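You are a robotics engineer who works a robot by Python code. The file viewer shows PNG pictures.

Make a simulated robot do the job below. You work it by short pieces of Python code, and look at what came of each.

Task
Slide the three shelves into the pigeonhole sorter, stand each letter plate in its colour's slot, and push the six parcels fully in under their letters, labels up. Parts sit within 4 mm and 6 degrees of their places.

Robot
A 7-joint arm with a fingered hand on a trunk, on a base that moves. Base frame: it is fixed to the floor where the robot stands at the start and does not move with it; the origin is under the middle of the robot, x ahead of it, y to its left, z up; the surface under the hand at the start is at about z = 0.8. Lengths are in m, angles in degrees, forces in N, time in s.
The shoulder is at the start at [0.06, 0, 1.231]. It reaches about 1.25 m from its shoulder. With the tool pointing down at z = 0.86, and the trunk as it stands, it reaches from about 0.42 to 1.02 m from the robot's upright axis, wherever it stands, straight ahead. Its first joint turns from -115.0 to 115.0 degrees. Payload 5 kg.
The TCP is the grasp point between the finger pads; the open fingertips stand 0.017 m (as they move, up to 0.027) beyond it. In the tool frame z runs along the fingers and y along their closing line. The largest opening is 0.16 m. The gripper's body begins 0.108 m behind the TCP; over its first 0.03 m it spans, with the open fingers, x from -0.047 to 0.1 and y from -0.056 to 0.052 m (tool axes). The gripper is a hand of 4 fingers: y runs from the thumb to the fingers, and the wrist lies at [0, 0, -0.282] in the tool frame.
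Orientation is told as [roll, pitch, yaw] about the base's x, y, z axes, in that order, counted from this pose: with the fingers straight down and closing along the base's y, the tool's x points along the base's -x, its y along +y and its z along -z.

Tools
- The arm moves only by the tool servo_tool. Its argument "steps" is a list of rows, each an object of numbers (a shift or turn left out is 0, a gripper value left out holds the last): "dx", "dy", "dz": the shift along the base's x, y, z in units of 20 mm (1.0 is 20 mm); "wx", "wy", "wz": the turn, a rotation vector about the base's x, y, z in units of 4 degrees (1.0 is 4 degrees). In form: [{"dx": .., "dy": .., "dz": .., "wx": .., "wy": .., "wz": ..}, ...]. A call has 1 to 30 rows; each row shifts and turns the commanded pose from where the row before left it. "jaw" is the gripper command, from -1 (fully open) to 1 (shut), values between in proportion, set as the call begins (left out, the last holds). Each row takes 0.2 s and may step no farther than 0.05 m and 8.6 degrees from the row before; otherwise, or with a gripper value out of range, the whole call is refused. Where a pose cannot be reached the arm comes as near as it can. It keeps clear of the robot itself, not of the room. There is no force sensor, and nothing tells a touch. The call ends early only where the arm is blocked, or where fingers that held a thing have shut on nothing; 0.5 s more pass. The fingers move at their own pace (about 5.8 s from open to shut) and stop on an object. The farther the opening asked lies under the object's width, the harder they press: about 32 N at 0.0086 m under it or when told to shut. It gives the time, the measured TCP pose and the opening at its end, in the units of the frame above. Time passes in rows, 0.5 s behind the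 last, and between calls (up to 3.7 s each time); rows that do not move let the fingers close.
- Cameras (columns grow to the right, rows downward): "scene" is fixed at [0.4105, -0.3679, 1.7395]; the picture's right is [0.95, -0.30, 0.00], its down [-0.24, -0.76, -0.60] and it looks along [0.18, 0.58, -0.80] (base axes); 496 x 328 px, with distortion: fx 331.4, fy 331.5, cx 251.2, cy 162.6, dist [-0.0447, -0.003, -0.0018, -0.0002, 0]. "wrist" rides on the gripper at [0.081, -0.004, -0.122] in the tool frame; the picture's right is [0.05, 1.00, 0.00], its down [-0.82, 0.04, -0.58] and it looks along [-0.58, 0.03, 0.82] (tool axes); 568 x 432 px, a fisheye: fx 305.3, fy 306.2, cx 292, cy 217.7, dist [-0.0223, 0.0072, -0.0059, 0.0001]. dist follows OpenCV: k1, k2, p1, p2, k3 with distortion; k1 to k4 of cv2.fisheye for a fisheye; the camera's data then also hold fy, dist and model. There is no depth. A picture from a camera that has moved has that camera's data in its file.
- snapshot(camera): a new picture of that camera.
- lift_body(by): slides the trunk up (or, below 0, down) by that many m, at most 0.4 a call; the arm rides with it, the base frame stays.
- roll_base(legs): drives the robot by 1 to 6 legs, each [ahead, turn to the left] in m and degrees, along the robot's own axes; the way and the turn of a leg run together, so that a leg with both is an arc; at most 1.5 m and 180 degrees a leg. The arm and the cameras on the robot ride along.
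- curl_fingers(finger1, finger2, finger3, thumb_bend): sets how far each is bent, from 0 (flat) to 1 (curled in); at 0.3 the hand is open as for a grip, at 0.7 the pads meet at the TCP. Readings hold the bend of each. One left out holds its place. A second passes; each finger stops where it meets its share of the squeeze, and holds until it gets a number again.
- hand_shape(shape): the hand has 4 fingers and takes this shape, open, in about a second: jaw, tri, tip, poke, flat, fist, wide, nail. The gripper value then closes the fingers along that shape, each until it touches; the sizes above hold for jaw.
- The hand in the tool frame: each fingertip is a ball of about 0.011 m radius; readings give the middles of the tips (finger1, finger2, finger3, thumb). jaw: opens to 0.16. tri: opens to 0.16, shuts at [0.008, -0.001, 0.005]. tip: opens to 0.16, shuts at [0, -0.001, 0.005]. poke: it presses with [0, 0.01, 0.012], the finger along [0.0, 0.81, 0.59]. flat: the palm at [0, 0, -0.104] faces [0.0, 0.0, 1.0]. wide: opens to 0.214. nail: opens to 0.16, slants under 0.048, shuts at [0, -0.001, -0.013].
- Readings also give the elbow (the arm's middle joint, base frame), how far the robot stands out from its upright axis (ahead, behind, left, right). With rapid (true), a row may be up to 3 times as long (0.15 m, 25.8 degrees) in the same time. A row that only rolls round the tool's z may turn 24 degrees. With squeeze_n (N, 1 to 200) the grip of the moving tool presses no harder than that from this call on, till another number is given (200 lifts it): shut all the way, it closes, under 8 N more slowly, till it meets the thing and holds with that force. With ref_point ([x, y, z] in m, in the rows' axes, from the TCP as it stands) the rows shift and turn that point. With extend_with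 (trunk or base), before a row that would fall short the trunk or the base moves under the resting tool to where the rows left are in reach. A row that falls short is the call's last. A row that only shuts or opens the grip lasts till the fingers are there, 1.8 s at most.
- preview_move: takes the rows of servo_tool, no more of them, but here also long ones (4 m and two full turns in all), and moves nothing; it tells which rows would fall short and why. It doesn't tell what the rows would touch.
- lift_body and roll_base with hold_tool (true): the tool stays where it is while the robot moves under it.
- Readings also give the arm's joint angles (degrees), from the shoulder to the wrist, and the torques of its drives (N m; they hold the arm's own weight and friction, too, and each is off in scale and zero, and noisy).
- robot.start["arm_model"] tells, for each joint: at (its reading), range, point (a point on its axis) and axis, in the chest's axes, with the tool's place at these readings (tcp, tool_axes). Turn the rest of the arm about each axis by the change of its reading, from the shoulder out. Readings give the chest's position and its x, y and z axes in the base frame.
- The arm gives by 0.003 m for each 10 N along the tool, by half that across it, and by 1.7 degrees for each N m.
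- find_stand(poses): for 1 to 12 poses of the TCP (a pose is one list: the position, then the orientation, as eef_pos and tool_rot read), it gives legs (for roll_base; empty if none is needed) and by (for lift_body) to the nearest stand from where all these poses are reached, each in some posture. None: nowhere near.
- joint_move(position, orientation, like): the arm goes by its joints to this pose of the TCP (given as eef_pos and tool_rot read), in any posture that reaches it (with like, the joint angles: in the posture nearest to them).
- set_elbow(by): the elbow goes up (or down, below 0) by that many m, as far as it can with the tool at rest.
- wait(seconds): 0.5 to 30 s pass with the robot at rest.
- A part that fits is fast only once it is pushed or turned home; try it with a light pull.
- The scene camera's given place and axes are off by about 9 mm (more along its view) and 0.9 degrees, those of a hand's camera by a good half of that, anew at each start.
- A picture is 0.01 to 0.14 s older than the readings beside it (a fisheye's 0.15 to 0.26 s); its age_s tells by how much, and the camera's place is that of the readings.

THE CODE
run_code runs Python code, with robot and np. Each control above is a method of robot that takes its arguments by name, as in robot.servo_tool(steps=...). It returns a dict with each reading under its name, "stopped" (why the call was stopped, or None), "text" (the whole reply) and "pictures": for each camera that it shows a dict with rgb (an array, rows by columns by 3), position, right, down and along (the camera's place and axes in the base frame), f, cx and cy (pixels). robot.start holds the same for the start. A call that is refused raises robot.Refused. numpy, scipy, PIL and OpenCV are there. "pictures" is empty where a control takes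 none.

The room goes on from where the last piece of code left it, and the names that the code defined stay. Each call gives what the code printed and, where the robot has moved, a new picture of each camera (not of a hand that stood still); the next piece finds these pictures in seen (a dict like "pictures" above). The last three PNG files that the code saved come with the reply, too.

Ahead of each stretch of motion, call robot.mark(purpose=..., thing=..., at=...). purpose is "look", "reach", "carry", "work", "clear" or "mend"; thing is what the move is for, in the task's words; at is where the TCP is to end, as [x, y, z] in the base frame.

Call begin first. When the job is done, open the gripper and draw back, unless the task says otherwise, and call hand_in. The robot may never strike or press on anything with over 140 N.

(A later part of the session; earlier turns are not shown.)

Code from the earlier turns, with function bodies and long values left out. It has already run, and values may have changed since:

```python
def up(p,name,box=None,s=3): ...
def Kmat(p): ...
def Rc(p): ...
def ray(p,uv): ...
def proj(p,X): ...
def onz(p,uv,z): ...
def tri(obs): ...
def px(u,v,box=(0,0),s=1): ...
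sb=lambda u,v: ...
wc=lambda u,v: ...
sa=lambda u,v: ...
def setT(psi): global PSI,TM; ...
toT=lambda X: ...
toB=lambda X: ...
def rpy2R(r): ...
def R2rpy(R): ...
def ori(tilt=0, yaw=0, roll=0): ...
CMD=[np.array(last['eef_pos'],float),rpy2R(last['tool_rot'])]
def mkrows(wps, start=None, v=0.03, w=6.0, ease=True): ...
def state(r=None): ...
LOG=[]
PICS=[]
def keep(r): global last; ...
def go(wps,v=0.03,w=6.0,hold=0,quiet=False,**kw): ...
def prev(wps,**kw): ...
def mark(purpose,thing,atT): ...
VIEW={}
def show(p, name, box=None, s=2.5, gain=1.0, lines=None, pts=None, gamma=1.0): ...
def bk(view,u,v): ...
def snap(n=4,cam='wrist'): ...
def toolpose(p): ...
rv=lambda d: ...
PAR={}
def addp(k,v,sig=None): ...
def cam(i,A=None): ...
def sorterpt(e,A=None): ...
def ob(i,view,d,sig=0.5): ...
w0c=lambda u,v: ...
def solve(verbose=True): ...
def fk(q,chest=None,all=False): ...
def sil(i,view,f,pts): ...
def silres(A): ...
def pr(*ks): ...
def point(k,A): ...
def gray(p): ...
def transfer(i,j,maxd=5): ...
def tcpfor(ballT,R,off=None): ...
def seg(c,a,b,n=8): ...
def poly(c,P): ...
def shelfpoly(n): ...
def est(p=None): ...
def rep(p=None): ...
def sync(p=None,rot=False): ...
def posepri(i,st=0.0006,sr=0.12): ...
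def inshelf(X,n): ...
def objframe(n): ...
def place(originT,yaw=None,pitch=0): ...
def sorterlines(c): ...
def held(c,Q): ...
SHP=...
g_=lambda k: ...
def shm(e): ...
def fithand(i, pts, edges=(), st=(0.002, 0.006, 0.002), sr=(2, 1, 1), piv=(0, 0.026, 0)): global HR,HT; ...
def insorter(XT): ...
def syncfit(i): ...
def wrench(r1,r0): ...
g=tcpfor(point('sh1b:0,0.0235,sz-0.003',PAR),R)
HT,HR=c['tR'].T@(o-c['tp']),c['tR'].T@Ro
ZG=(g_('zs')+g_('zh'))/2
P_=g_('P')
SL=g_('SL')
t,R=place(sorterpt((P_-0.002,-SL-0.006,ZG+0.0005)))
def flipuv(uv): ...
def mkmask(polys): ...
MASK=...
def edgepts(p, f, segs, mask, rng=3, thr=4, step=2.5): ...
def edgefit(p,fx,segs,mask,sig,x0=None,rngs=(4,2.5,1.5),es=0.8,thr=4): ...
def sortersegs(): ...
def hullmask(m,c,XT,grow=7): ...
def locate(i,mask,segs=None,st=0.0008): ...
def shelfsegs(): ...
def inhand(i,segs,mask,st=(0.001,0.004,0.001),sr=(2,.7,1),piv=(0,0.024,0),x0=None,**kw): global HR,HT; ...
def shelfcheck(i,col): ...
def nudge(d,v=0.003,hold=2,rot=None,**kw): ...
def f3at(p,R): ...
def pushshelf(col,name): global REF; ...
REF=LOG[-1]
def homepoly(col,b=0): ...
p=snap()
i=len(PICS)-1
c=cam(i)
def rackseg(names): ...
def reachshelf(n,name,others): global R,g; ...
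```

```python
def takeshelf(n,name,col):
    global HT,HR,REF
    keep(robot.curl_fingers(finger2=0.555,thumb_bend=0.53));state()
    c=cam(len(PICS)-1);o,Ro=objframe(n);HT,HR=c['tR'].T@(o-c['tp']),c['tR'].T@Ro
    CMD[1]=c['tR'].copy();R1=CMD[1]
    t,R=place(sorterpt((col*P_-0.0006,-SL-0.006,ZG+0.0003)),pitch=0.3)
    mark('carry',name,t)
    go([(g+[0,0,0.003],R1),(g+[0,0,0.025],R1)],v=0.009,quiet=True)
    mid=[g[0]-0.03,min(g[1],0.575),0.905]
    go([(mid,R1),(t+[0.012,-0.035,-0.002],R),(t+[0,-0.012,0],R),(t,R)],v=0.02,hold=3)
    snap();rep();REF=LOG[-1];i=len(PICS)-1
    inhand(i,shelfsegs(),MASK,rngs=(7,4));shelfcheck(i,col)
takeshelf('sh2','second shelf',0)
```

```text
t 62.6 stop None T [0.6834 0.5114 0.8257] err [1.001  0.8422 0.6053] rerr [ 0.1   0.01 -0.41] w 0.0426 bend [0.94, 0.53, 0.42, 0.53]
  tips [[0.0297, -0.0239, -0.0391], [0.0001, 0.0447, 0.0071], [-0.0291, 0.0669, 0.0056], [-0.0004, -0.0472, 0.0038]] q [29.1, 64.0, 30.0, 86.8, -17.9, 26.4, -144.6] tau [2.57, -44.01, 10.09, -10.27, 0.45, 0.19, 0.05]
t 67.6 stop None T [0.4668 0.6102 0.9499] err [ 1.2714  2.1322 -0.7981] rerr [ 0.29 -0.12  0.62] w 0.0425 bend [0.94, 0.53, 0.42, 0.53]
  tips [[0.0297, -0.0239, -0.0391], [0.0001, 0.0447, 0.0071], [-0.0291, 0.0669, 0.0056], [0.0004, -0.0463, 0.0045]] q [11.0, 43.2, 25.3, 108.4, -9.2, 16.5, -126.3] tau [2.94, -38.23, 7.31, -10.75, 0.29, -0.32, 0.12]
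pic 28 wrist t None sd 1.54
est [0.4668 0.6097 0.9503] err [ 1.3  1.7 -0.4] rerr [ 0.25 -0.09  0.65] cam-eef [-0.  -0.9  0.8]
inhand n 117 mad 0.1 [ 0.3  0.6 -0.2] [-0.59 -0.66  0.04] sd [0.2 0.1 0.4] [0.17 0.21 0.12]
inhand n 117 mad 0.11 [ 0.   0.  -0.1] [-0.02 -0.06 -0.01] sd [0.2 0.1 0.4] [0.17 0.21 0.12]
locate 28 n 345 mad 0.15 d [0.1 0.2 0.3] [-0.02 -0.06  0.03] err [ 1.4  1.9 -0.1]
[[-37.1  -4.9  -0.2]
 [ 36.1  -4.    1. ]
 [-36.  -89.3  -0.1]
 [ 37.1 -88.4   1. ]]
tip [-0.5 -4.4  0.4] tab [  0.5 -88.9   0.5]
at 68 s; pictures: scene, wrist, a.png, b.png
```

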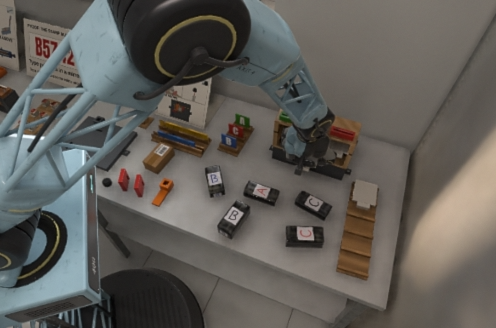

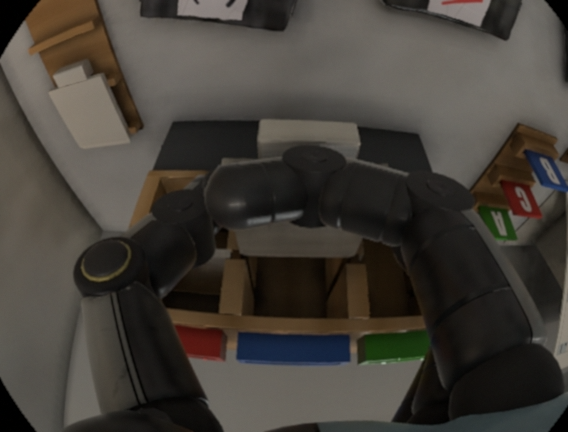

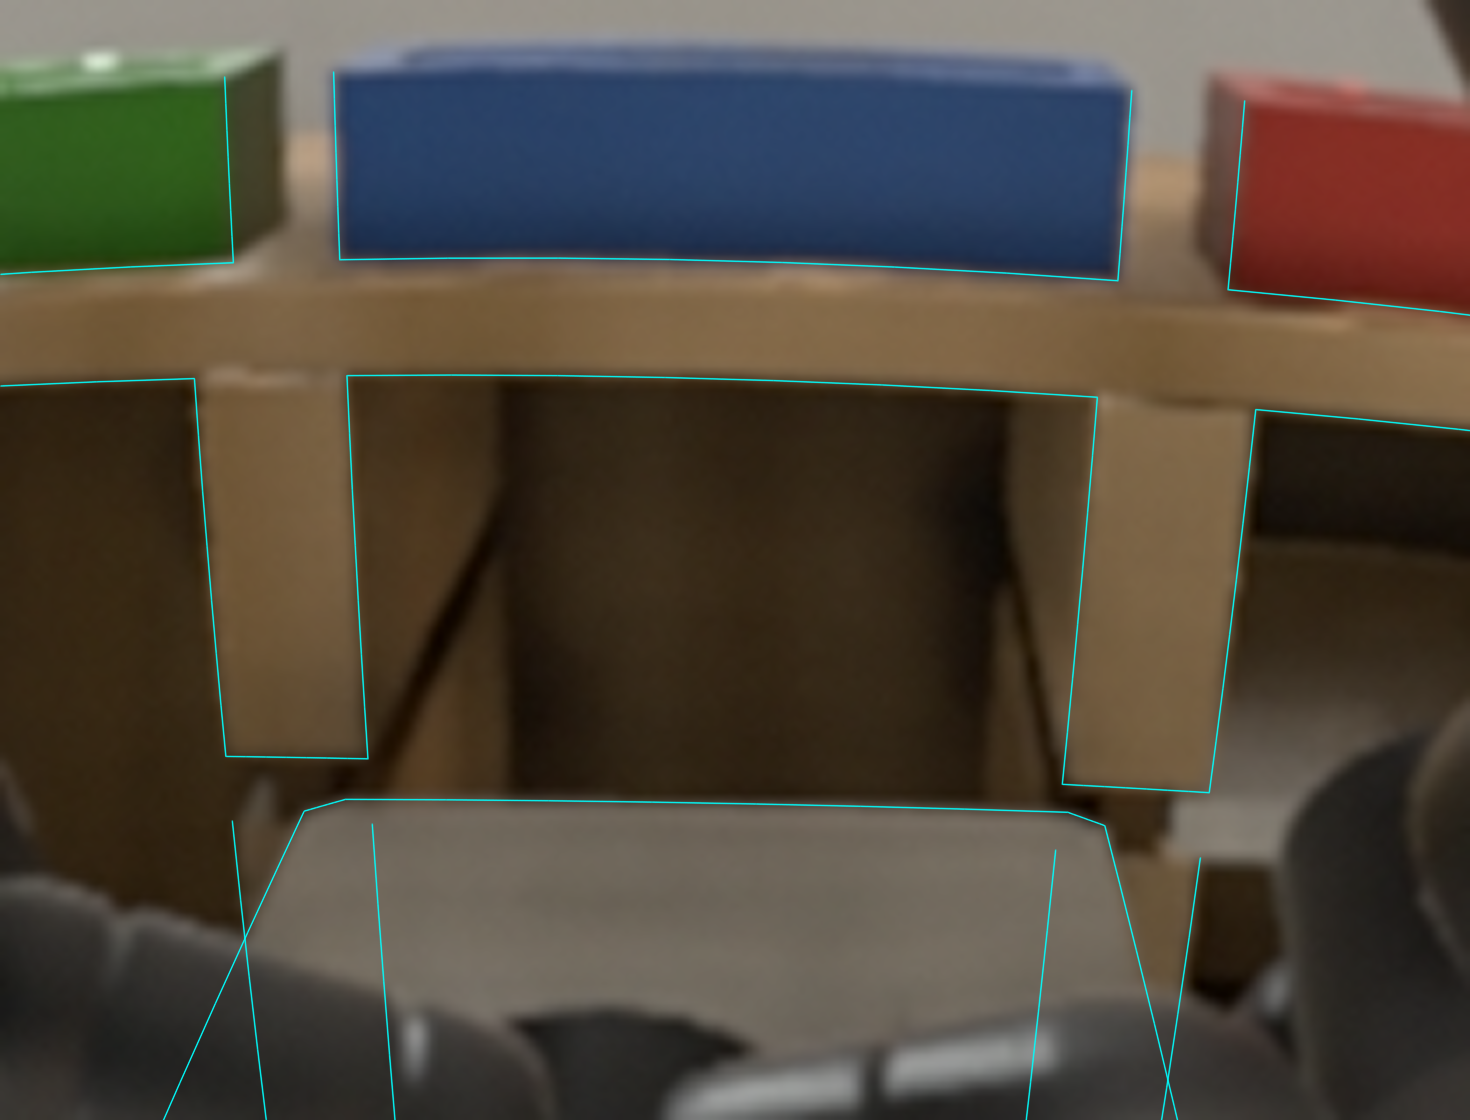

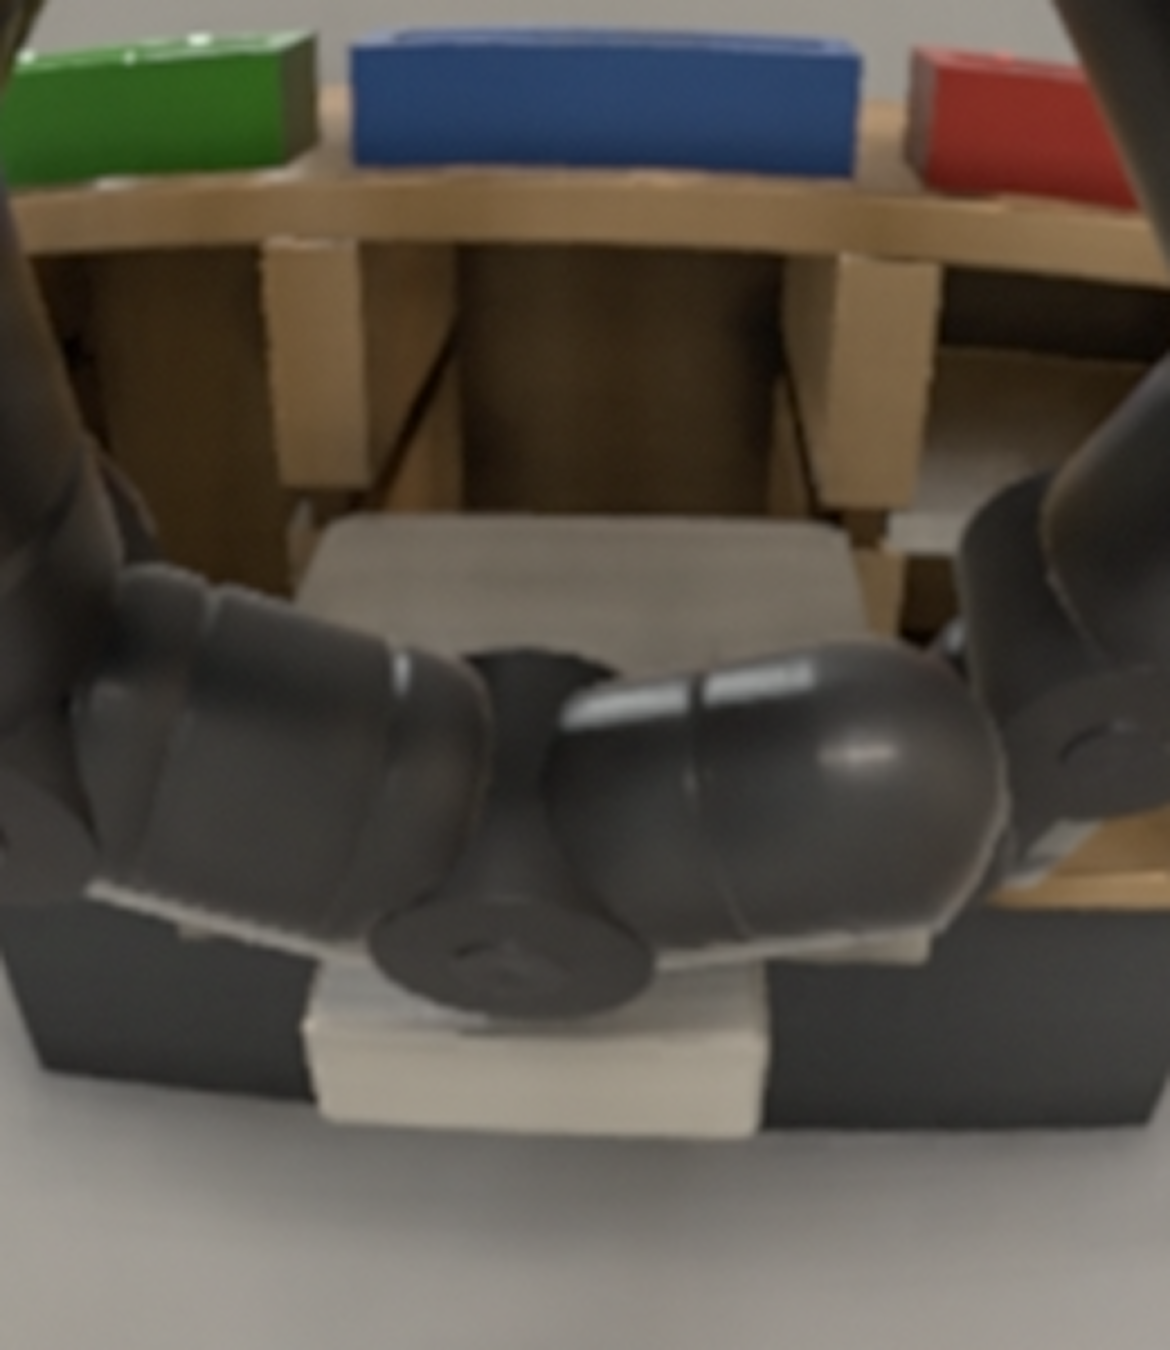

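```python
def corrected(i,t,R):
    c=cam(i);c0,R0_=PICS[i]['cmd']
    return toT(c0+toB(t)-c['tp']),R@c['tR'].T@R0_
def shelfto(col,depths,v=0.002,hold=2,du=-0.0002):
    i=len(PICS)-1
    go([corrected(i,*place(sorterpt((col*P_+du,-SL+d,ZG)))) for d in depths],v=v,hold=hold)
    F=wrench(LOG[-1],REF);print('force',F);return F
mark('work','second shelf',toT(CMD[0])+[0,0.028,0])
shelfto(0,[0.0015],v=0.003);snap();rep();shelfcheck(len(PICS)-1,0)
```

```text
t 68.5 stop None T [0.4655 0.6153 0.9497] err [ 0.3696  1.3618 -0.5396] rerr [-0.14 -0.24  0.42] w 0.0425 bend [0.94, 0.53, 0.42, 0.53]
  tips [[0.0297, -0.0239, -0.0391], [0.0001, 0.0447, 0.0071], [-0.0291, 0.0669, 0.0056], [0.0004, -0.0463, 0.0045]] q [10.4, 43.6, 25.0, 107.4, -8.7, 17.4, -125.3] tau [2.87, -38.38, 6.49, -10.74, 0.25, -0.31, 0.09]
force [ 0.5 -0.3 -0.3]
pic 29 wrist t None sd 3.72
est [0.4663 0.6146 0.9496] err [ 1.2  0.6 -0.6] rerr [-0.09 -0.26  0.36] cam-eef [ 1.6 -1.5 -0.1]
inhand n 117 mad 0.12 [ 0.   0.  -0.2] [-0.15 -0.   -0.01] sd [0.2 0.1 0.3] [0.17 0.21 0.12]
locate 29 n 353 mad 0.14 d [0.4 0.7 0.1] [ 0.03 -0.03  0.06] err [ 1.5  1.3 -0.5]
[[-36.4   1.   -0.8]
 [ 36.8   0.6  -0.7]
 [-36.8 -83.4  -0.1]
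 [ 36.4 -83.8   0. ]]
tip [ 0.2  0.8 -0.7] tab [ -0.2 -83.6  -0. ]
at 69 s; pictures: scene, wrist, a.png, b.png
```

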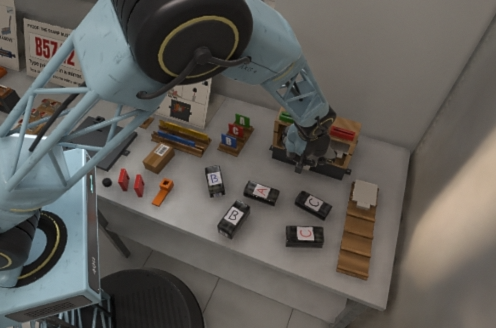

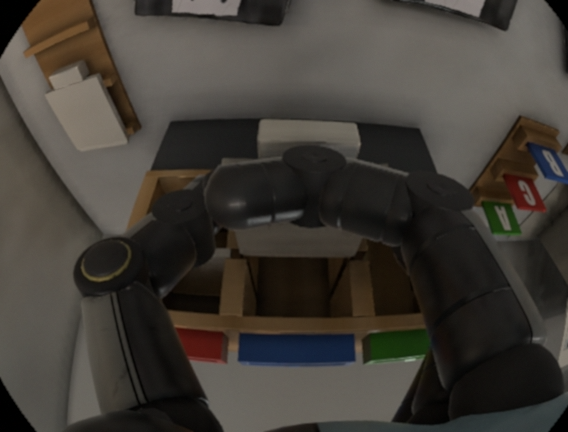

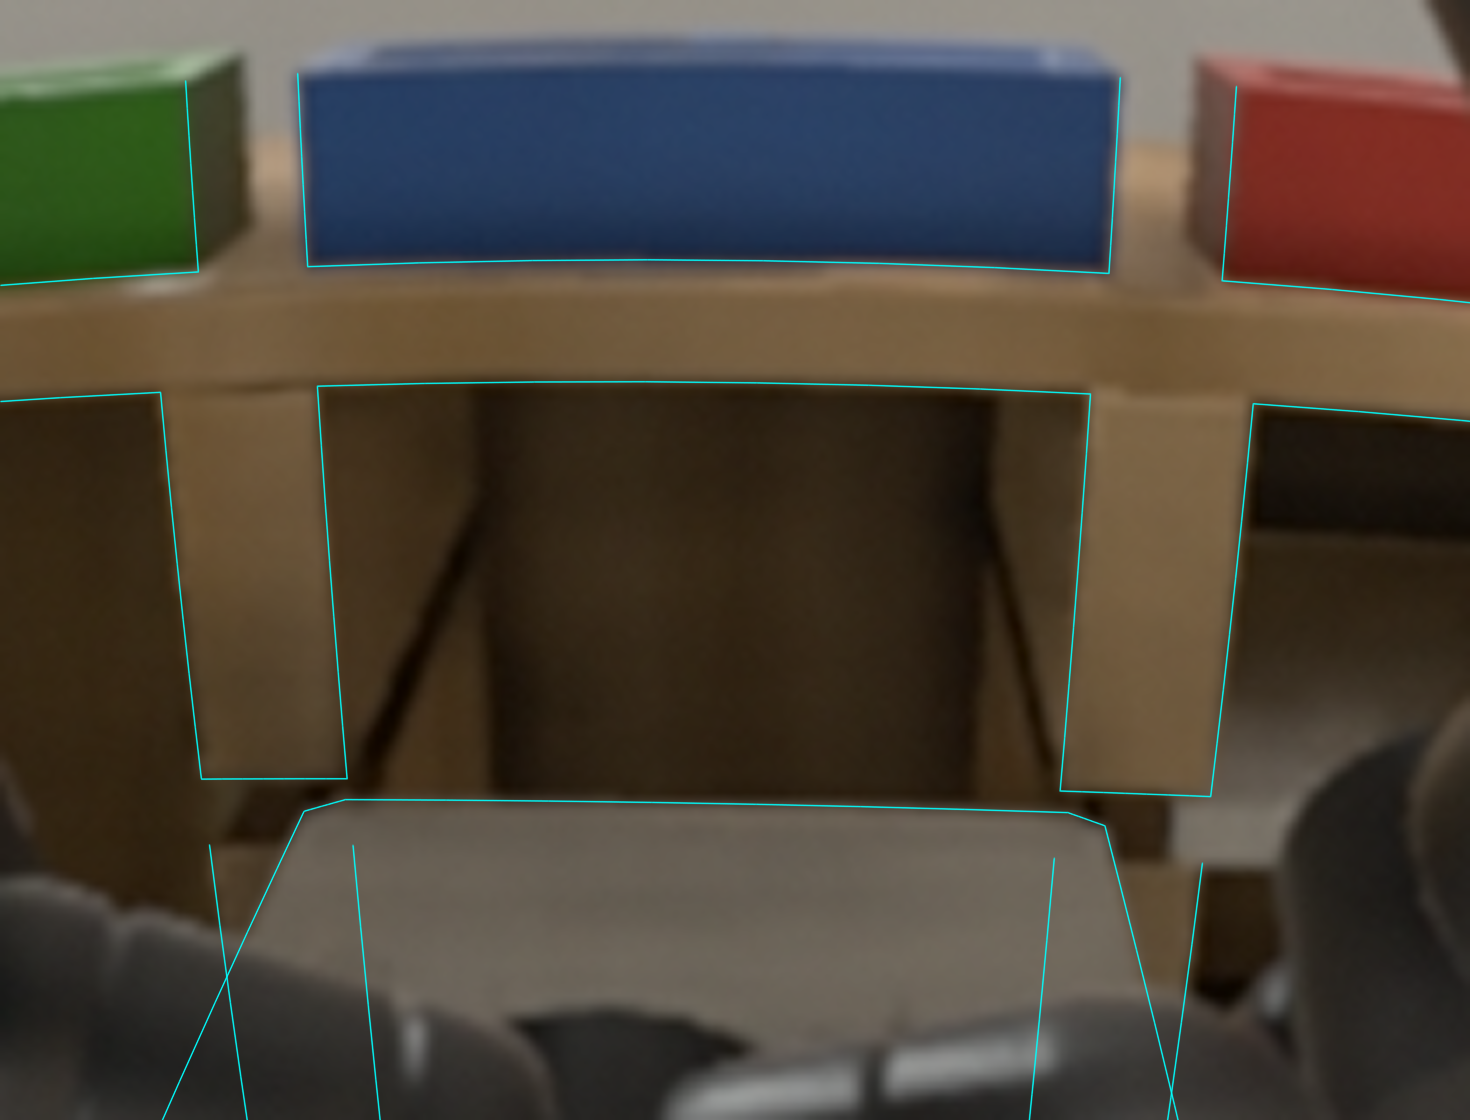

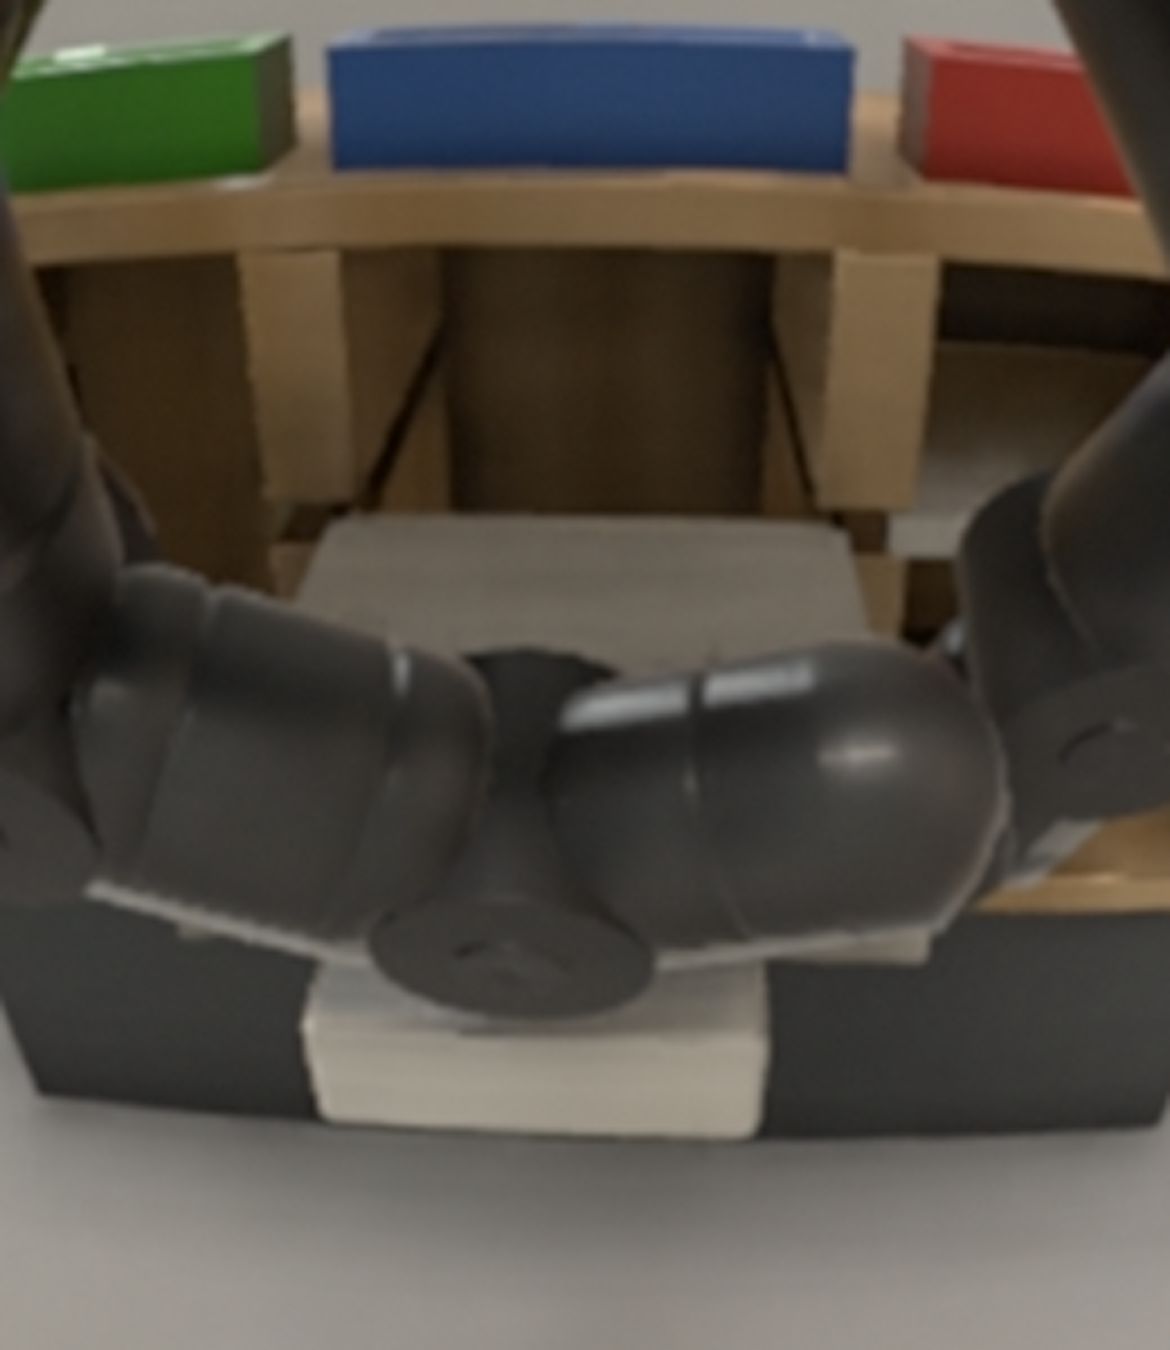

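```python
def slidein(d1,d2):
    nudge(d1,v=0.0025,hold=0)
    if wrench(LOG[-1],REF)[1]>2.5: print('caught');return False
    nudge(d2,v=0.004,hold=0)
    if wrench(LOG[-1],REF)[1]>4: print('caught');return False
    keep(robot.curl_fingers(finger2=0.46,thumb_bend=0.46));state();return True
ok=slidein([-0.2,7,0.3],[0,14.5,0])
p=snap();rep();show(p,'b.png',(140,60,400,360),4,gain=1.3,gamma=0.8)
```

```text
t 69.6 stop None T [0.4658 0.6215 0.9507] err [0.9681 0.5092 0.1604] rerr [-0.14 -0.24  0.42] w 0.0425 bend [0.94, 0.53, 0.42, 0.53]
  tips [[0.0297, -0.0239, -0.0391], [0.0001, 0.0447, 0.0071], [-0.0291, 0.0669, 0.0056], [0.0004, -0.0463, 0.0045]] q [9.9, 43.8, 24.9, 106.7, -8.8, 17.7, -125.0] tau [2.08, -38.3, 6.28, -10.83, 0.37, -0.24, 0.16]
force [ 0.1 -0.2 -0.4]
t 70.9 stop None T [0.4647 0.637  0.9493] err [ 0.0023  1.515  -1.2396] rerr [-0.14 -0.24  0.42] w 0.0425 bend [0.94, 0.53, 0.42, 0.53]
  tips [[0.0297, -0.0239, -0.0391], [0.0001, 0.0447, 0.0071], [-0.0291, 0.0669, 0.0056], [0.0004, -0.0463, 0.0045]] q [8.3, 44.6, 24.4, 104.9, -8.9, 18.5, -124.0] tau [2.08, -38.49, 7.58, -10.51, 0.24, -0.29, 0.09]
force [-0.5  0.2  0.1]
t 72.0 stop None T [0.4644 0.6371 0.9496] err [-0.3434  1.6174 -0.9396] rerr [-0.14 -0.24  0.42] w 0.0504 bend [0.94, 0.46, 0.42, 0.46]
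  tips [[0.0297, -0.0239, -0.0391], [-0.0003, 0.0597, 0.0062], [-0.0291, 0.0669, 0.0056], [-0.0005, -0.062, 0.0034]] q [8.3, 44.5, 24.4, 104.9, -8.9, 18.4, -124.0] tau [2.64, -38.31, 6.56, -10.37, 0.27, -0.26, 0.08]
pic 30 wrist t None sd 2.07
est [0.4648 0.6367 0.9503] err [ 0.   1.2 -0.2] rerr [-0.12 -0.22  0.38] cam-eef [ 0.8 -0.8  1.5]
at 72 s; pictures: scene, wrist, b.png
```

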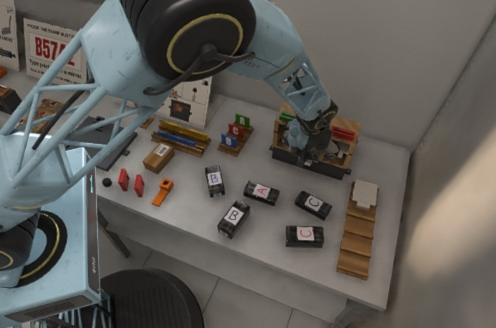

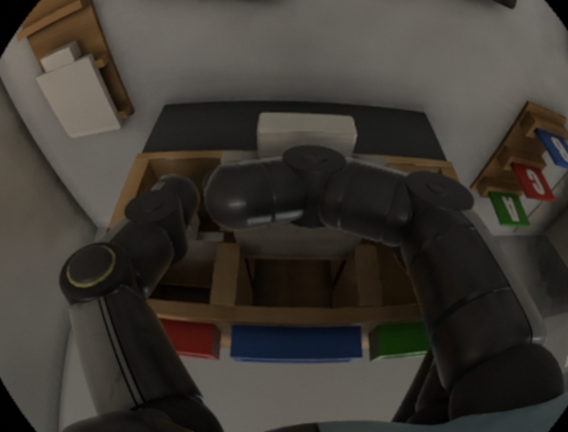

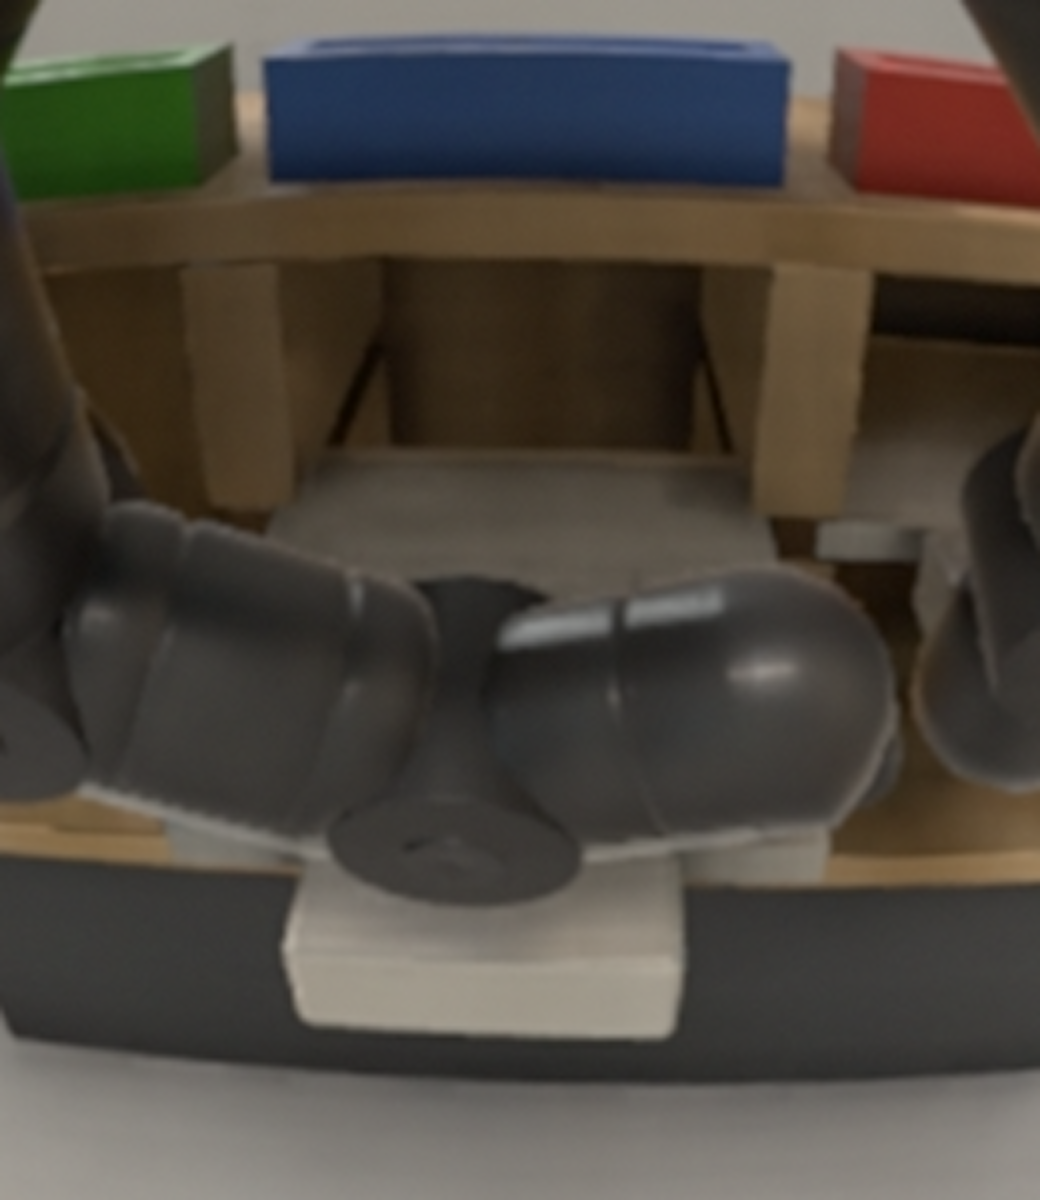

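```python
CMD[0]=CMD[0]+toB([0.0008,0.0012,0.0])
def pushshelf(col,name):
    global REF
    R=CMD[1];t=toT(CMD[0]);a=col*g_('P')
    s=f3at((a,-0.094,ZG-0.0085),R);m=f3at((a,-0.06,ZG-0.005),R);e=f3at((a,-0.029,ZG-0.004),R)
    mark('work',name,e+[0,0.009,0])
    go([(t+[0,-0.068,0],R),([t[0]+0.025,s[1]-0.002,s[2]+0.008],R),(s,R)],v=0.018,quiet=True);REF=LOG[-1]
    go([(m,R),(e,R)],v=0.008,quiet=True);F=wrench(LOG[-1],REF);print('force',F)
    if F[1]<5:
        REF=LOG[-1];nudge([0,9.5,0],v=0.0025,hold=1)
    p=snap();rep();i=len(PICS)-1;posepri(i);c=cam(i)
    show(p,'b.png',(130,70,330,210),7,gain=1.5,gamma=0.8,lines=poly(c,homepoly(col))+sorterlines(c))
pushshelf(0,'second shelf')
```

```text
force [-0.7 -0.6  4.1]
t 78.3 stop None T [0.5335 0.6185 0.9351] err [ 1.2295 -4.9045  0.4267] rerr [-0.24 -0.14  1.45] w 0.0495 bend [0.94, 0.46, 0.42, 0.47]
  tips [[0.0297, -0.0239, -0.0391], [-0.0003, 0.0597, 0.0062], [-0.0306, 0.0669, 0.0059], [0.0008, -0.0596, 0.0038]] q [15.1, 49.4, 27.6, 98.9, -12.9, 22.6, -127.9] tau [-1.75, -41.31, 12.88, -14.27, 1.49, -2.23, 0.75]
force [-0.8  9.6  0.9]
pic 31 wrist t None sd 2.2
est [0.5338 0.6192 0.935 ] err [ 1.5 -4.2  0.4] rerr [-0.22 -0.14  1.45] cam-eef [ 0.6  1.4 -0.2]
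at 78 s; pictures: scene, wrist, b.png
```

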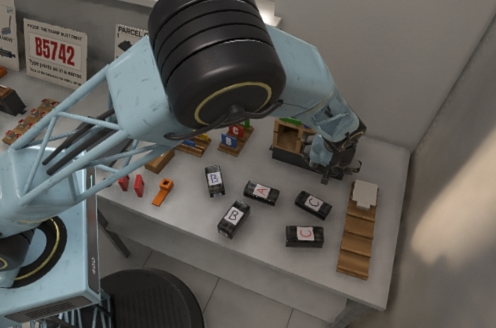

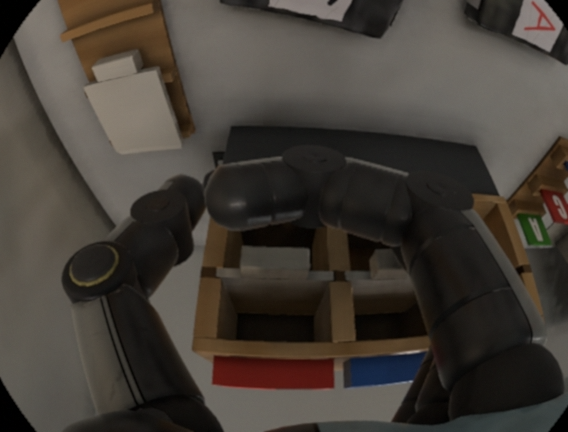

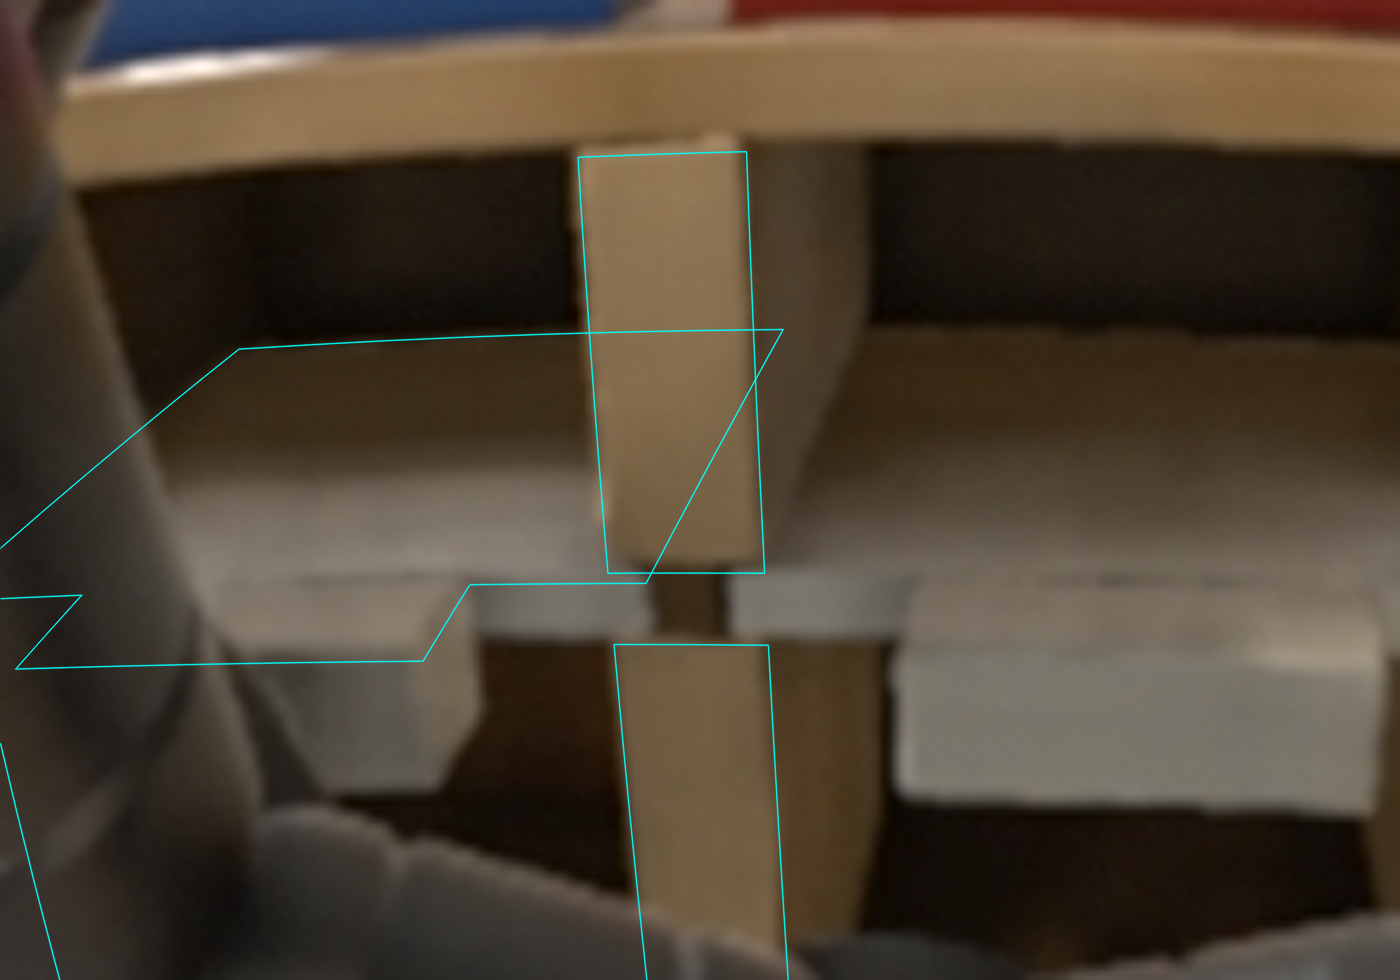

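```python
n='sh3';t=toT(CMD[0]);R=ori(20,PAR[n][2]);g=tcpfor(point(n+':0,0.026,sz-0.003',PAR),R)
mark('reach','third shelf',g)
go([(t+[0.005,-0.035,0],CMD[1]),([0.655,0.59,0.905],R),(g+[0,-0.005,0.045],R),(g+[0,0,0.025],R)],v=0.022,quiet=True)
go([(g,R)],v=0.007,hold=2)
p=snap();rep();i=len(PICS)-1;locate(i,MASK,rackseg([n]));c=cam(i)
for t in ([0.0003,0.0475,0.0060],[0.0003,-0.049,0.0046]): print(inshelf(c['tp']+c['tR']@np.array(t),n))
show(p,'a.png',(140,20,400,360),4,gain=1.3,gamma=0.8,lines=poly(c,shelfpoly(n)))
```

```text
t 82.6 stop None T [0.6748 0.6295 0.8251] err [ 0.4665 -0.9331  0.0053] rerr [0.1  0.01 0.46] w 0.0495 bend [0.94, 0.46, 0.42, 0.47]
  tips [[0.0297, -0.0239, -0.0391], [-0.0003, 0.0597, 0.0062], [-0.0306, 0.0669, 0.0059], [0.0008, -0.0596, 0.0038]] q [18.4, 68.4, 28.9, 74.2, -16.9, 31.8, -140.2] tau [2.54, -48.93, 9.91, -11.19, 0.38, -0.19, 0.12]
pic 32 wrist t None sd 2.47
est [0.6754 0.63   0.8254] err [ 1.  -0.4  0.3] rerr [0.1  0.01 0.4 ] cam-eef [1.1 1.  0.6]
locate 32 n 121 mad 0.46 d [-0.6 -0.6  1.6] [ 0.3  -0.14 -0.03] err [ 0.5 -1.   1.9]
[-0.0474  0.025   0.001 ]
[0.0491 0.0251 0.0022]
at 83 s; pictures: scene, wrist, a.png
```

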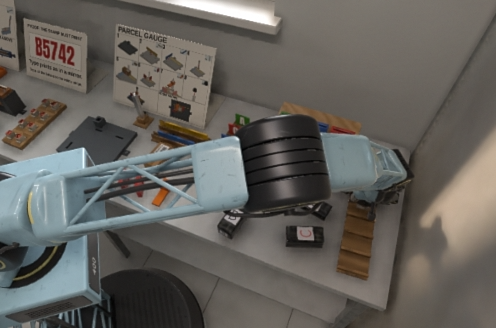

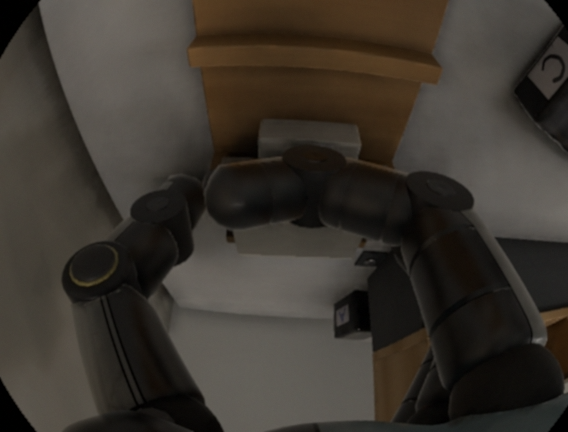

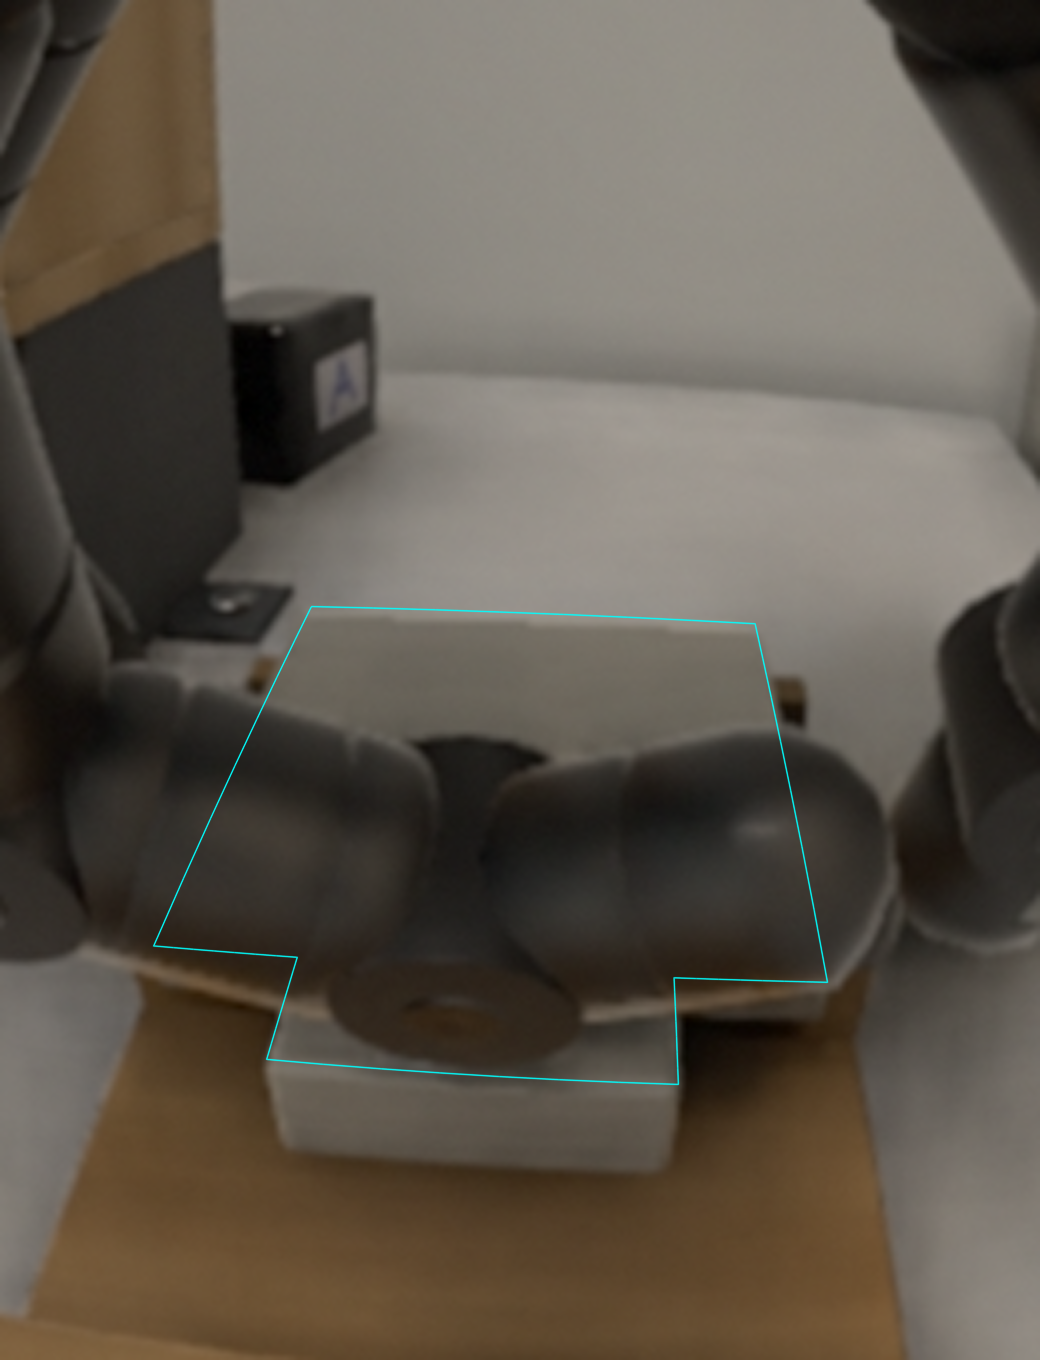

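```python
V32=VIEW['a.png']
go([(g+[0,0.0005,-0.0012],R)],quiet=True)
keep(robot.curl_fingers(finger2=0.555,thumb_bend=0.53));state()
c=cam(32);o,Ro=objframe('sh3');HT,HR=c['tR'].T@(o-c['tp']-toB([0,0.0005,-0.0012])),c['tR'].T@Ro
CMD[1]=c['tR'].copy();R1=CMD[1];col=-1
t,R=place(sorterpt((col*P_-0.001,-SL-0.007,ZG+0.0005)),pitch=0.3)
mark('carry','third shelf',t)
go([(g+[0,0,0.002],R1),(g+[0,0,0.025],R1)],v=0.009,quiet=True)
go([([0.66,0.585,0.895],R1),([0.60,0.56,0.925],R),(t+[0.03,-0.04,-0.002],R),(t+[0,-0.02,0],R),(t,R)],v=0.024,hold=3)
snap();rep();REF=LOG[-1];i=len(PICS)-1
inhand(i,shelfsegs(),MASK,rngs=(7,4));shelfcheck(i,col)
```

```text
t 84.4 stop None T [0.6738 0.6309 0.8235] err [-0.5448 -0.063  -0.3947] rerr [0.1  0.01 0.46] w 0.0434 bend [0.94, 0.53, 0.42, 0.53]
  tips [[0.0297, -0.0239, -0.0391], [0.0, 0.0435, 0.0068], [-0.0306, 0.0669, 0.0059], [0.0003, -0.0473, 0.0056]] q [18.3, 68.5, 28.9, 74.0, -16.9, 31.8, -140.1] tau [2.37, -48.21, 8.94, -11.12, 0.54, 0.03, 0.07]
t 89.7 stop None T [0.3827 0.6075 0.9491] err [-2.3438  1.3575 -1.645 ] rerr [-0.63 -0.17  0.16] w 0.0434 bend [0.94, 0.53, 0.42, 0.53]
  tips [[0.0297, -0.0239, -0.0391], [0.0, 0.0435, 0.0068], [-0.0306, 0.0669, 0.0059], [0.0003, -0.0473, 0.0056]] q [4.1, 39.2, 22.9, 116.2, -8.9, 11.1, -120.7] tau [2.59, -35.56, 5.43, -9.45, 0.07, -0.33, 0.09]
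pic 33 wrist t None sd 4.67
est [0.3835 0.6077 0.9496] err [-1.6  1.6 -1.2] rerr [-0.6  -0.09  0.15] cam-eef [1.6 0.5 0.9]
inhand n 119 mad 0.13 [ 0.7 -0.3 -1.8] [0.12 0.08 0.11] sd [0.2 0.1 0.4] [0.2  0.21 0.12]
inhand n 119 mad 0.1 [ 0.2 -0.  -0.4] [-0.17 -0.01 -0.02] sd [0.2 0.1 0.4] [0.19 0.21 0.12]
locate 33 n 416 mad 0.16 d [ 0.5 -1.  -0.4] [ 0.04 -0.06  0.  ] err [-1.1  0.7 -1.6]
[[-38.6  -8.1   0.5]
 [ 34.6  -7.8   0.6]
 [-38.2 -92.5   0.9]
 [ 35.  -92.2   1. ]]
tip [-2.  -7.9  0.6] tab [ -1.6 -92.4   1. ]
at 90 s; pictures: scene, wrist, a.png, b.png
```

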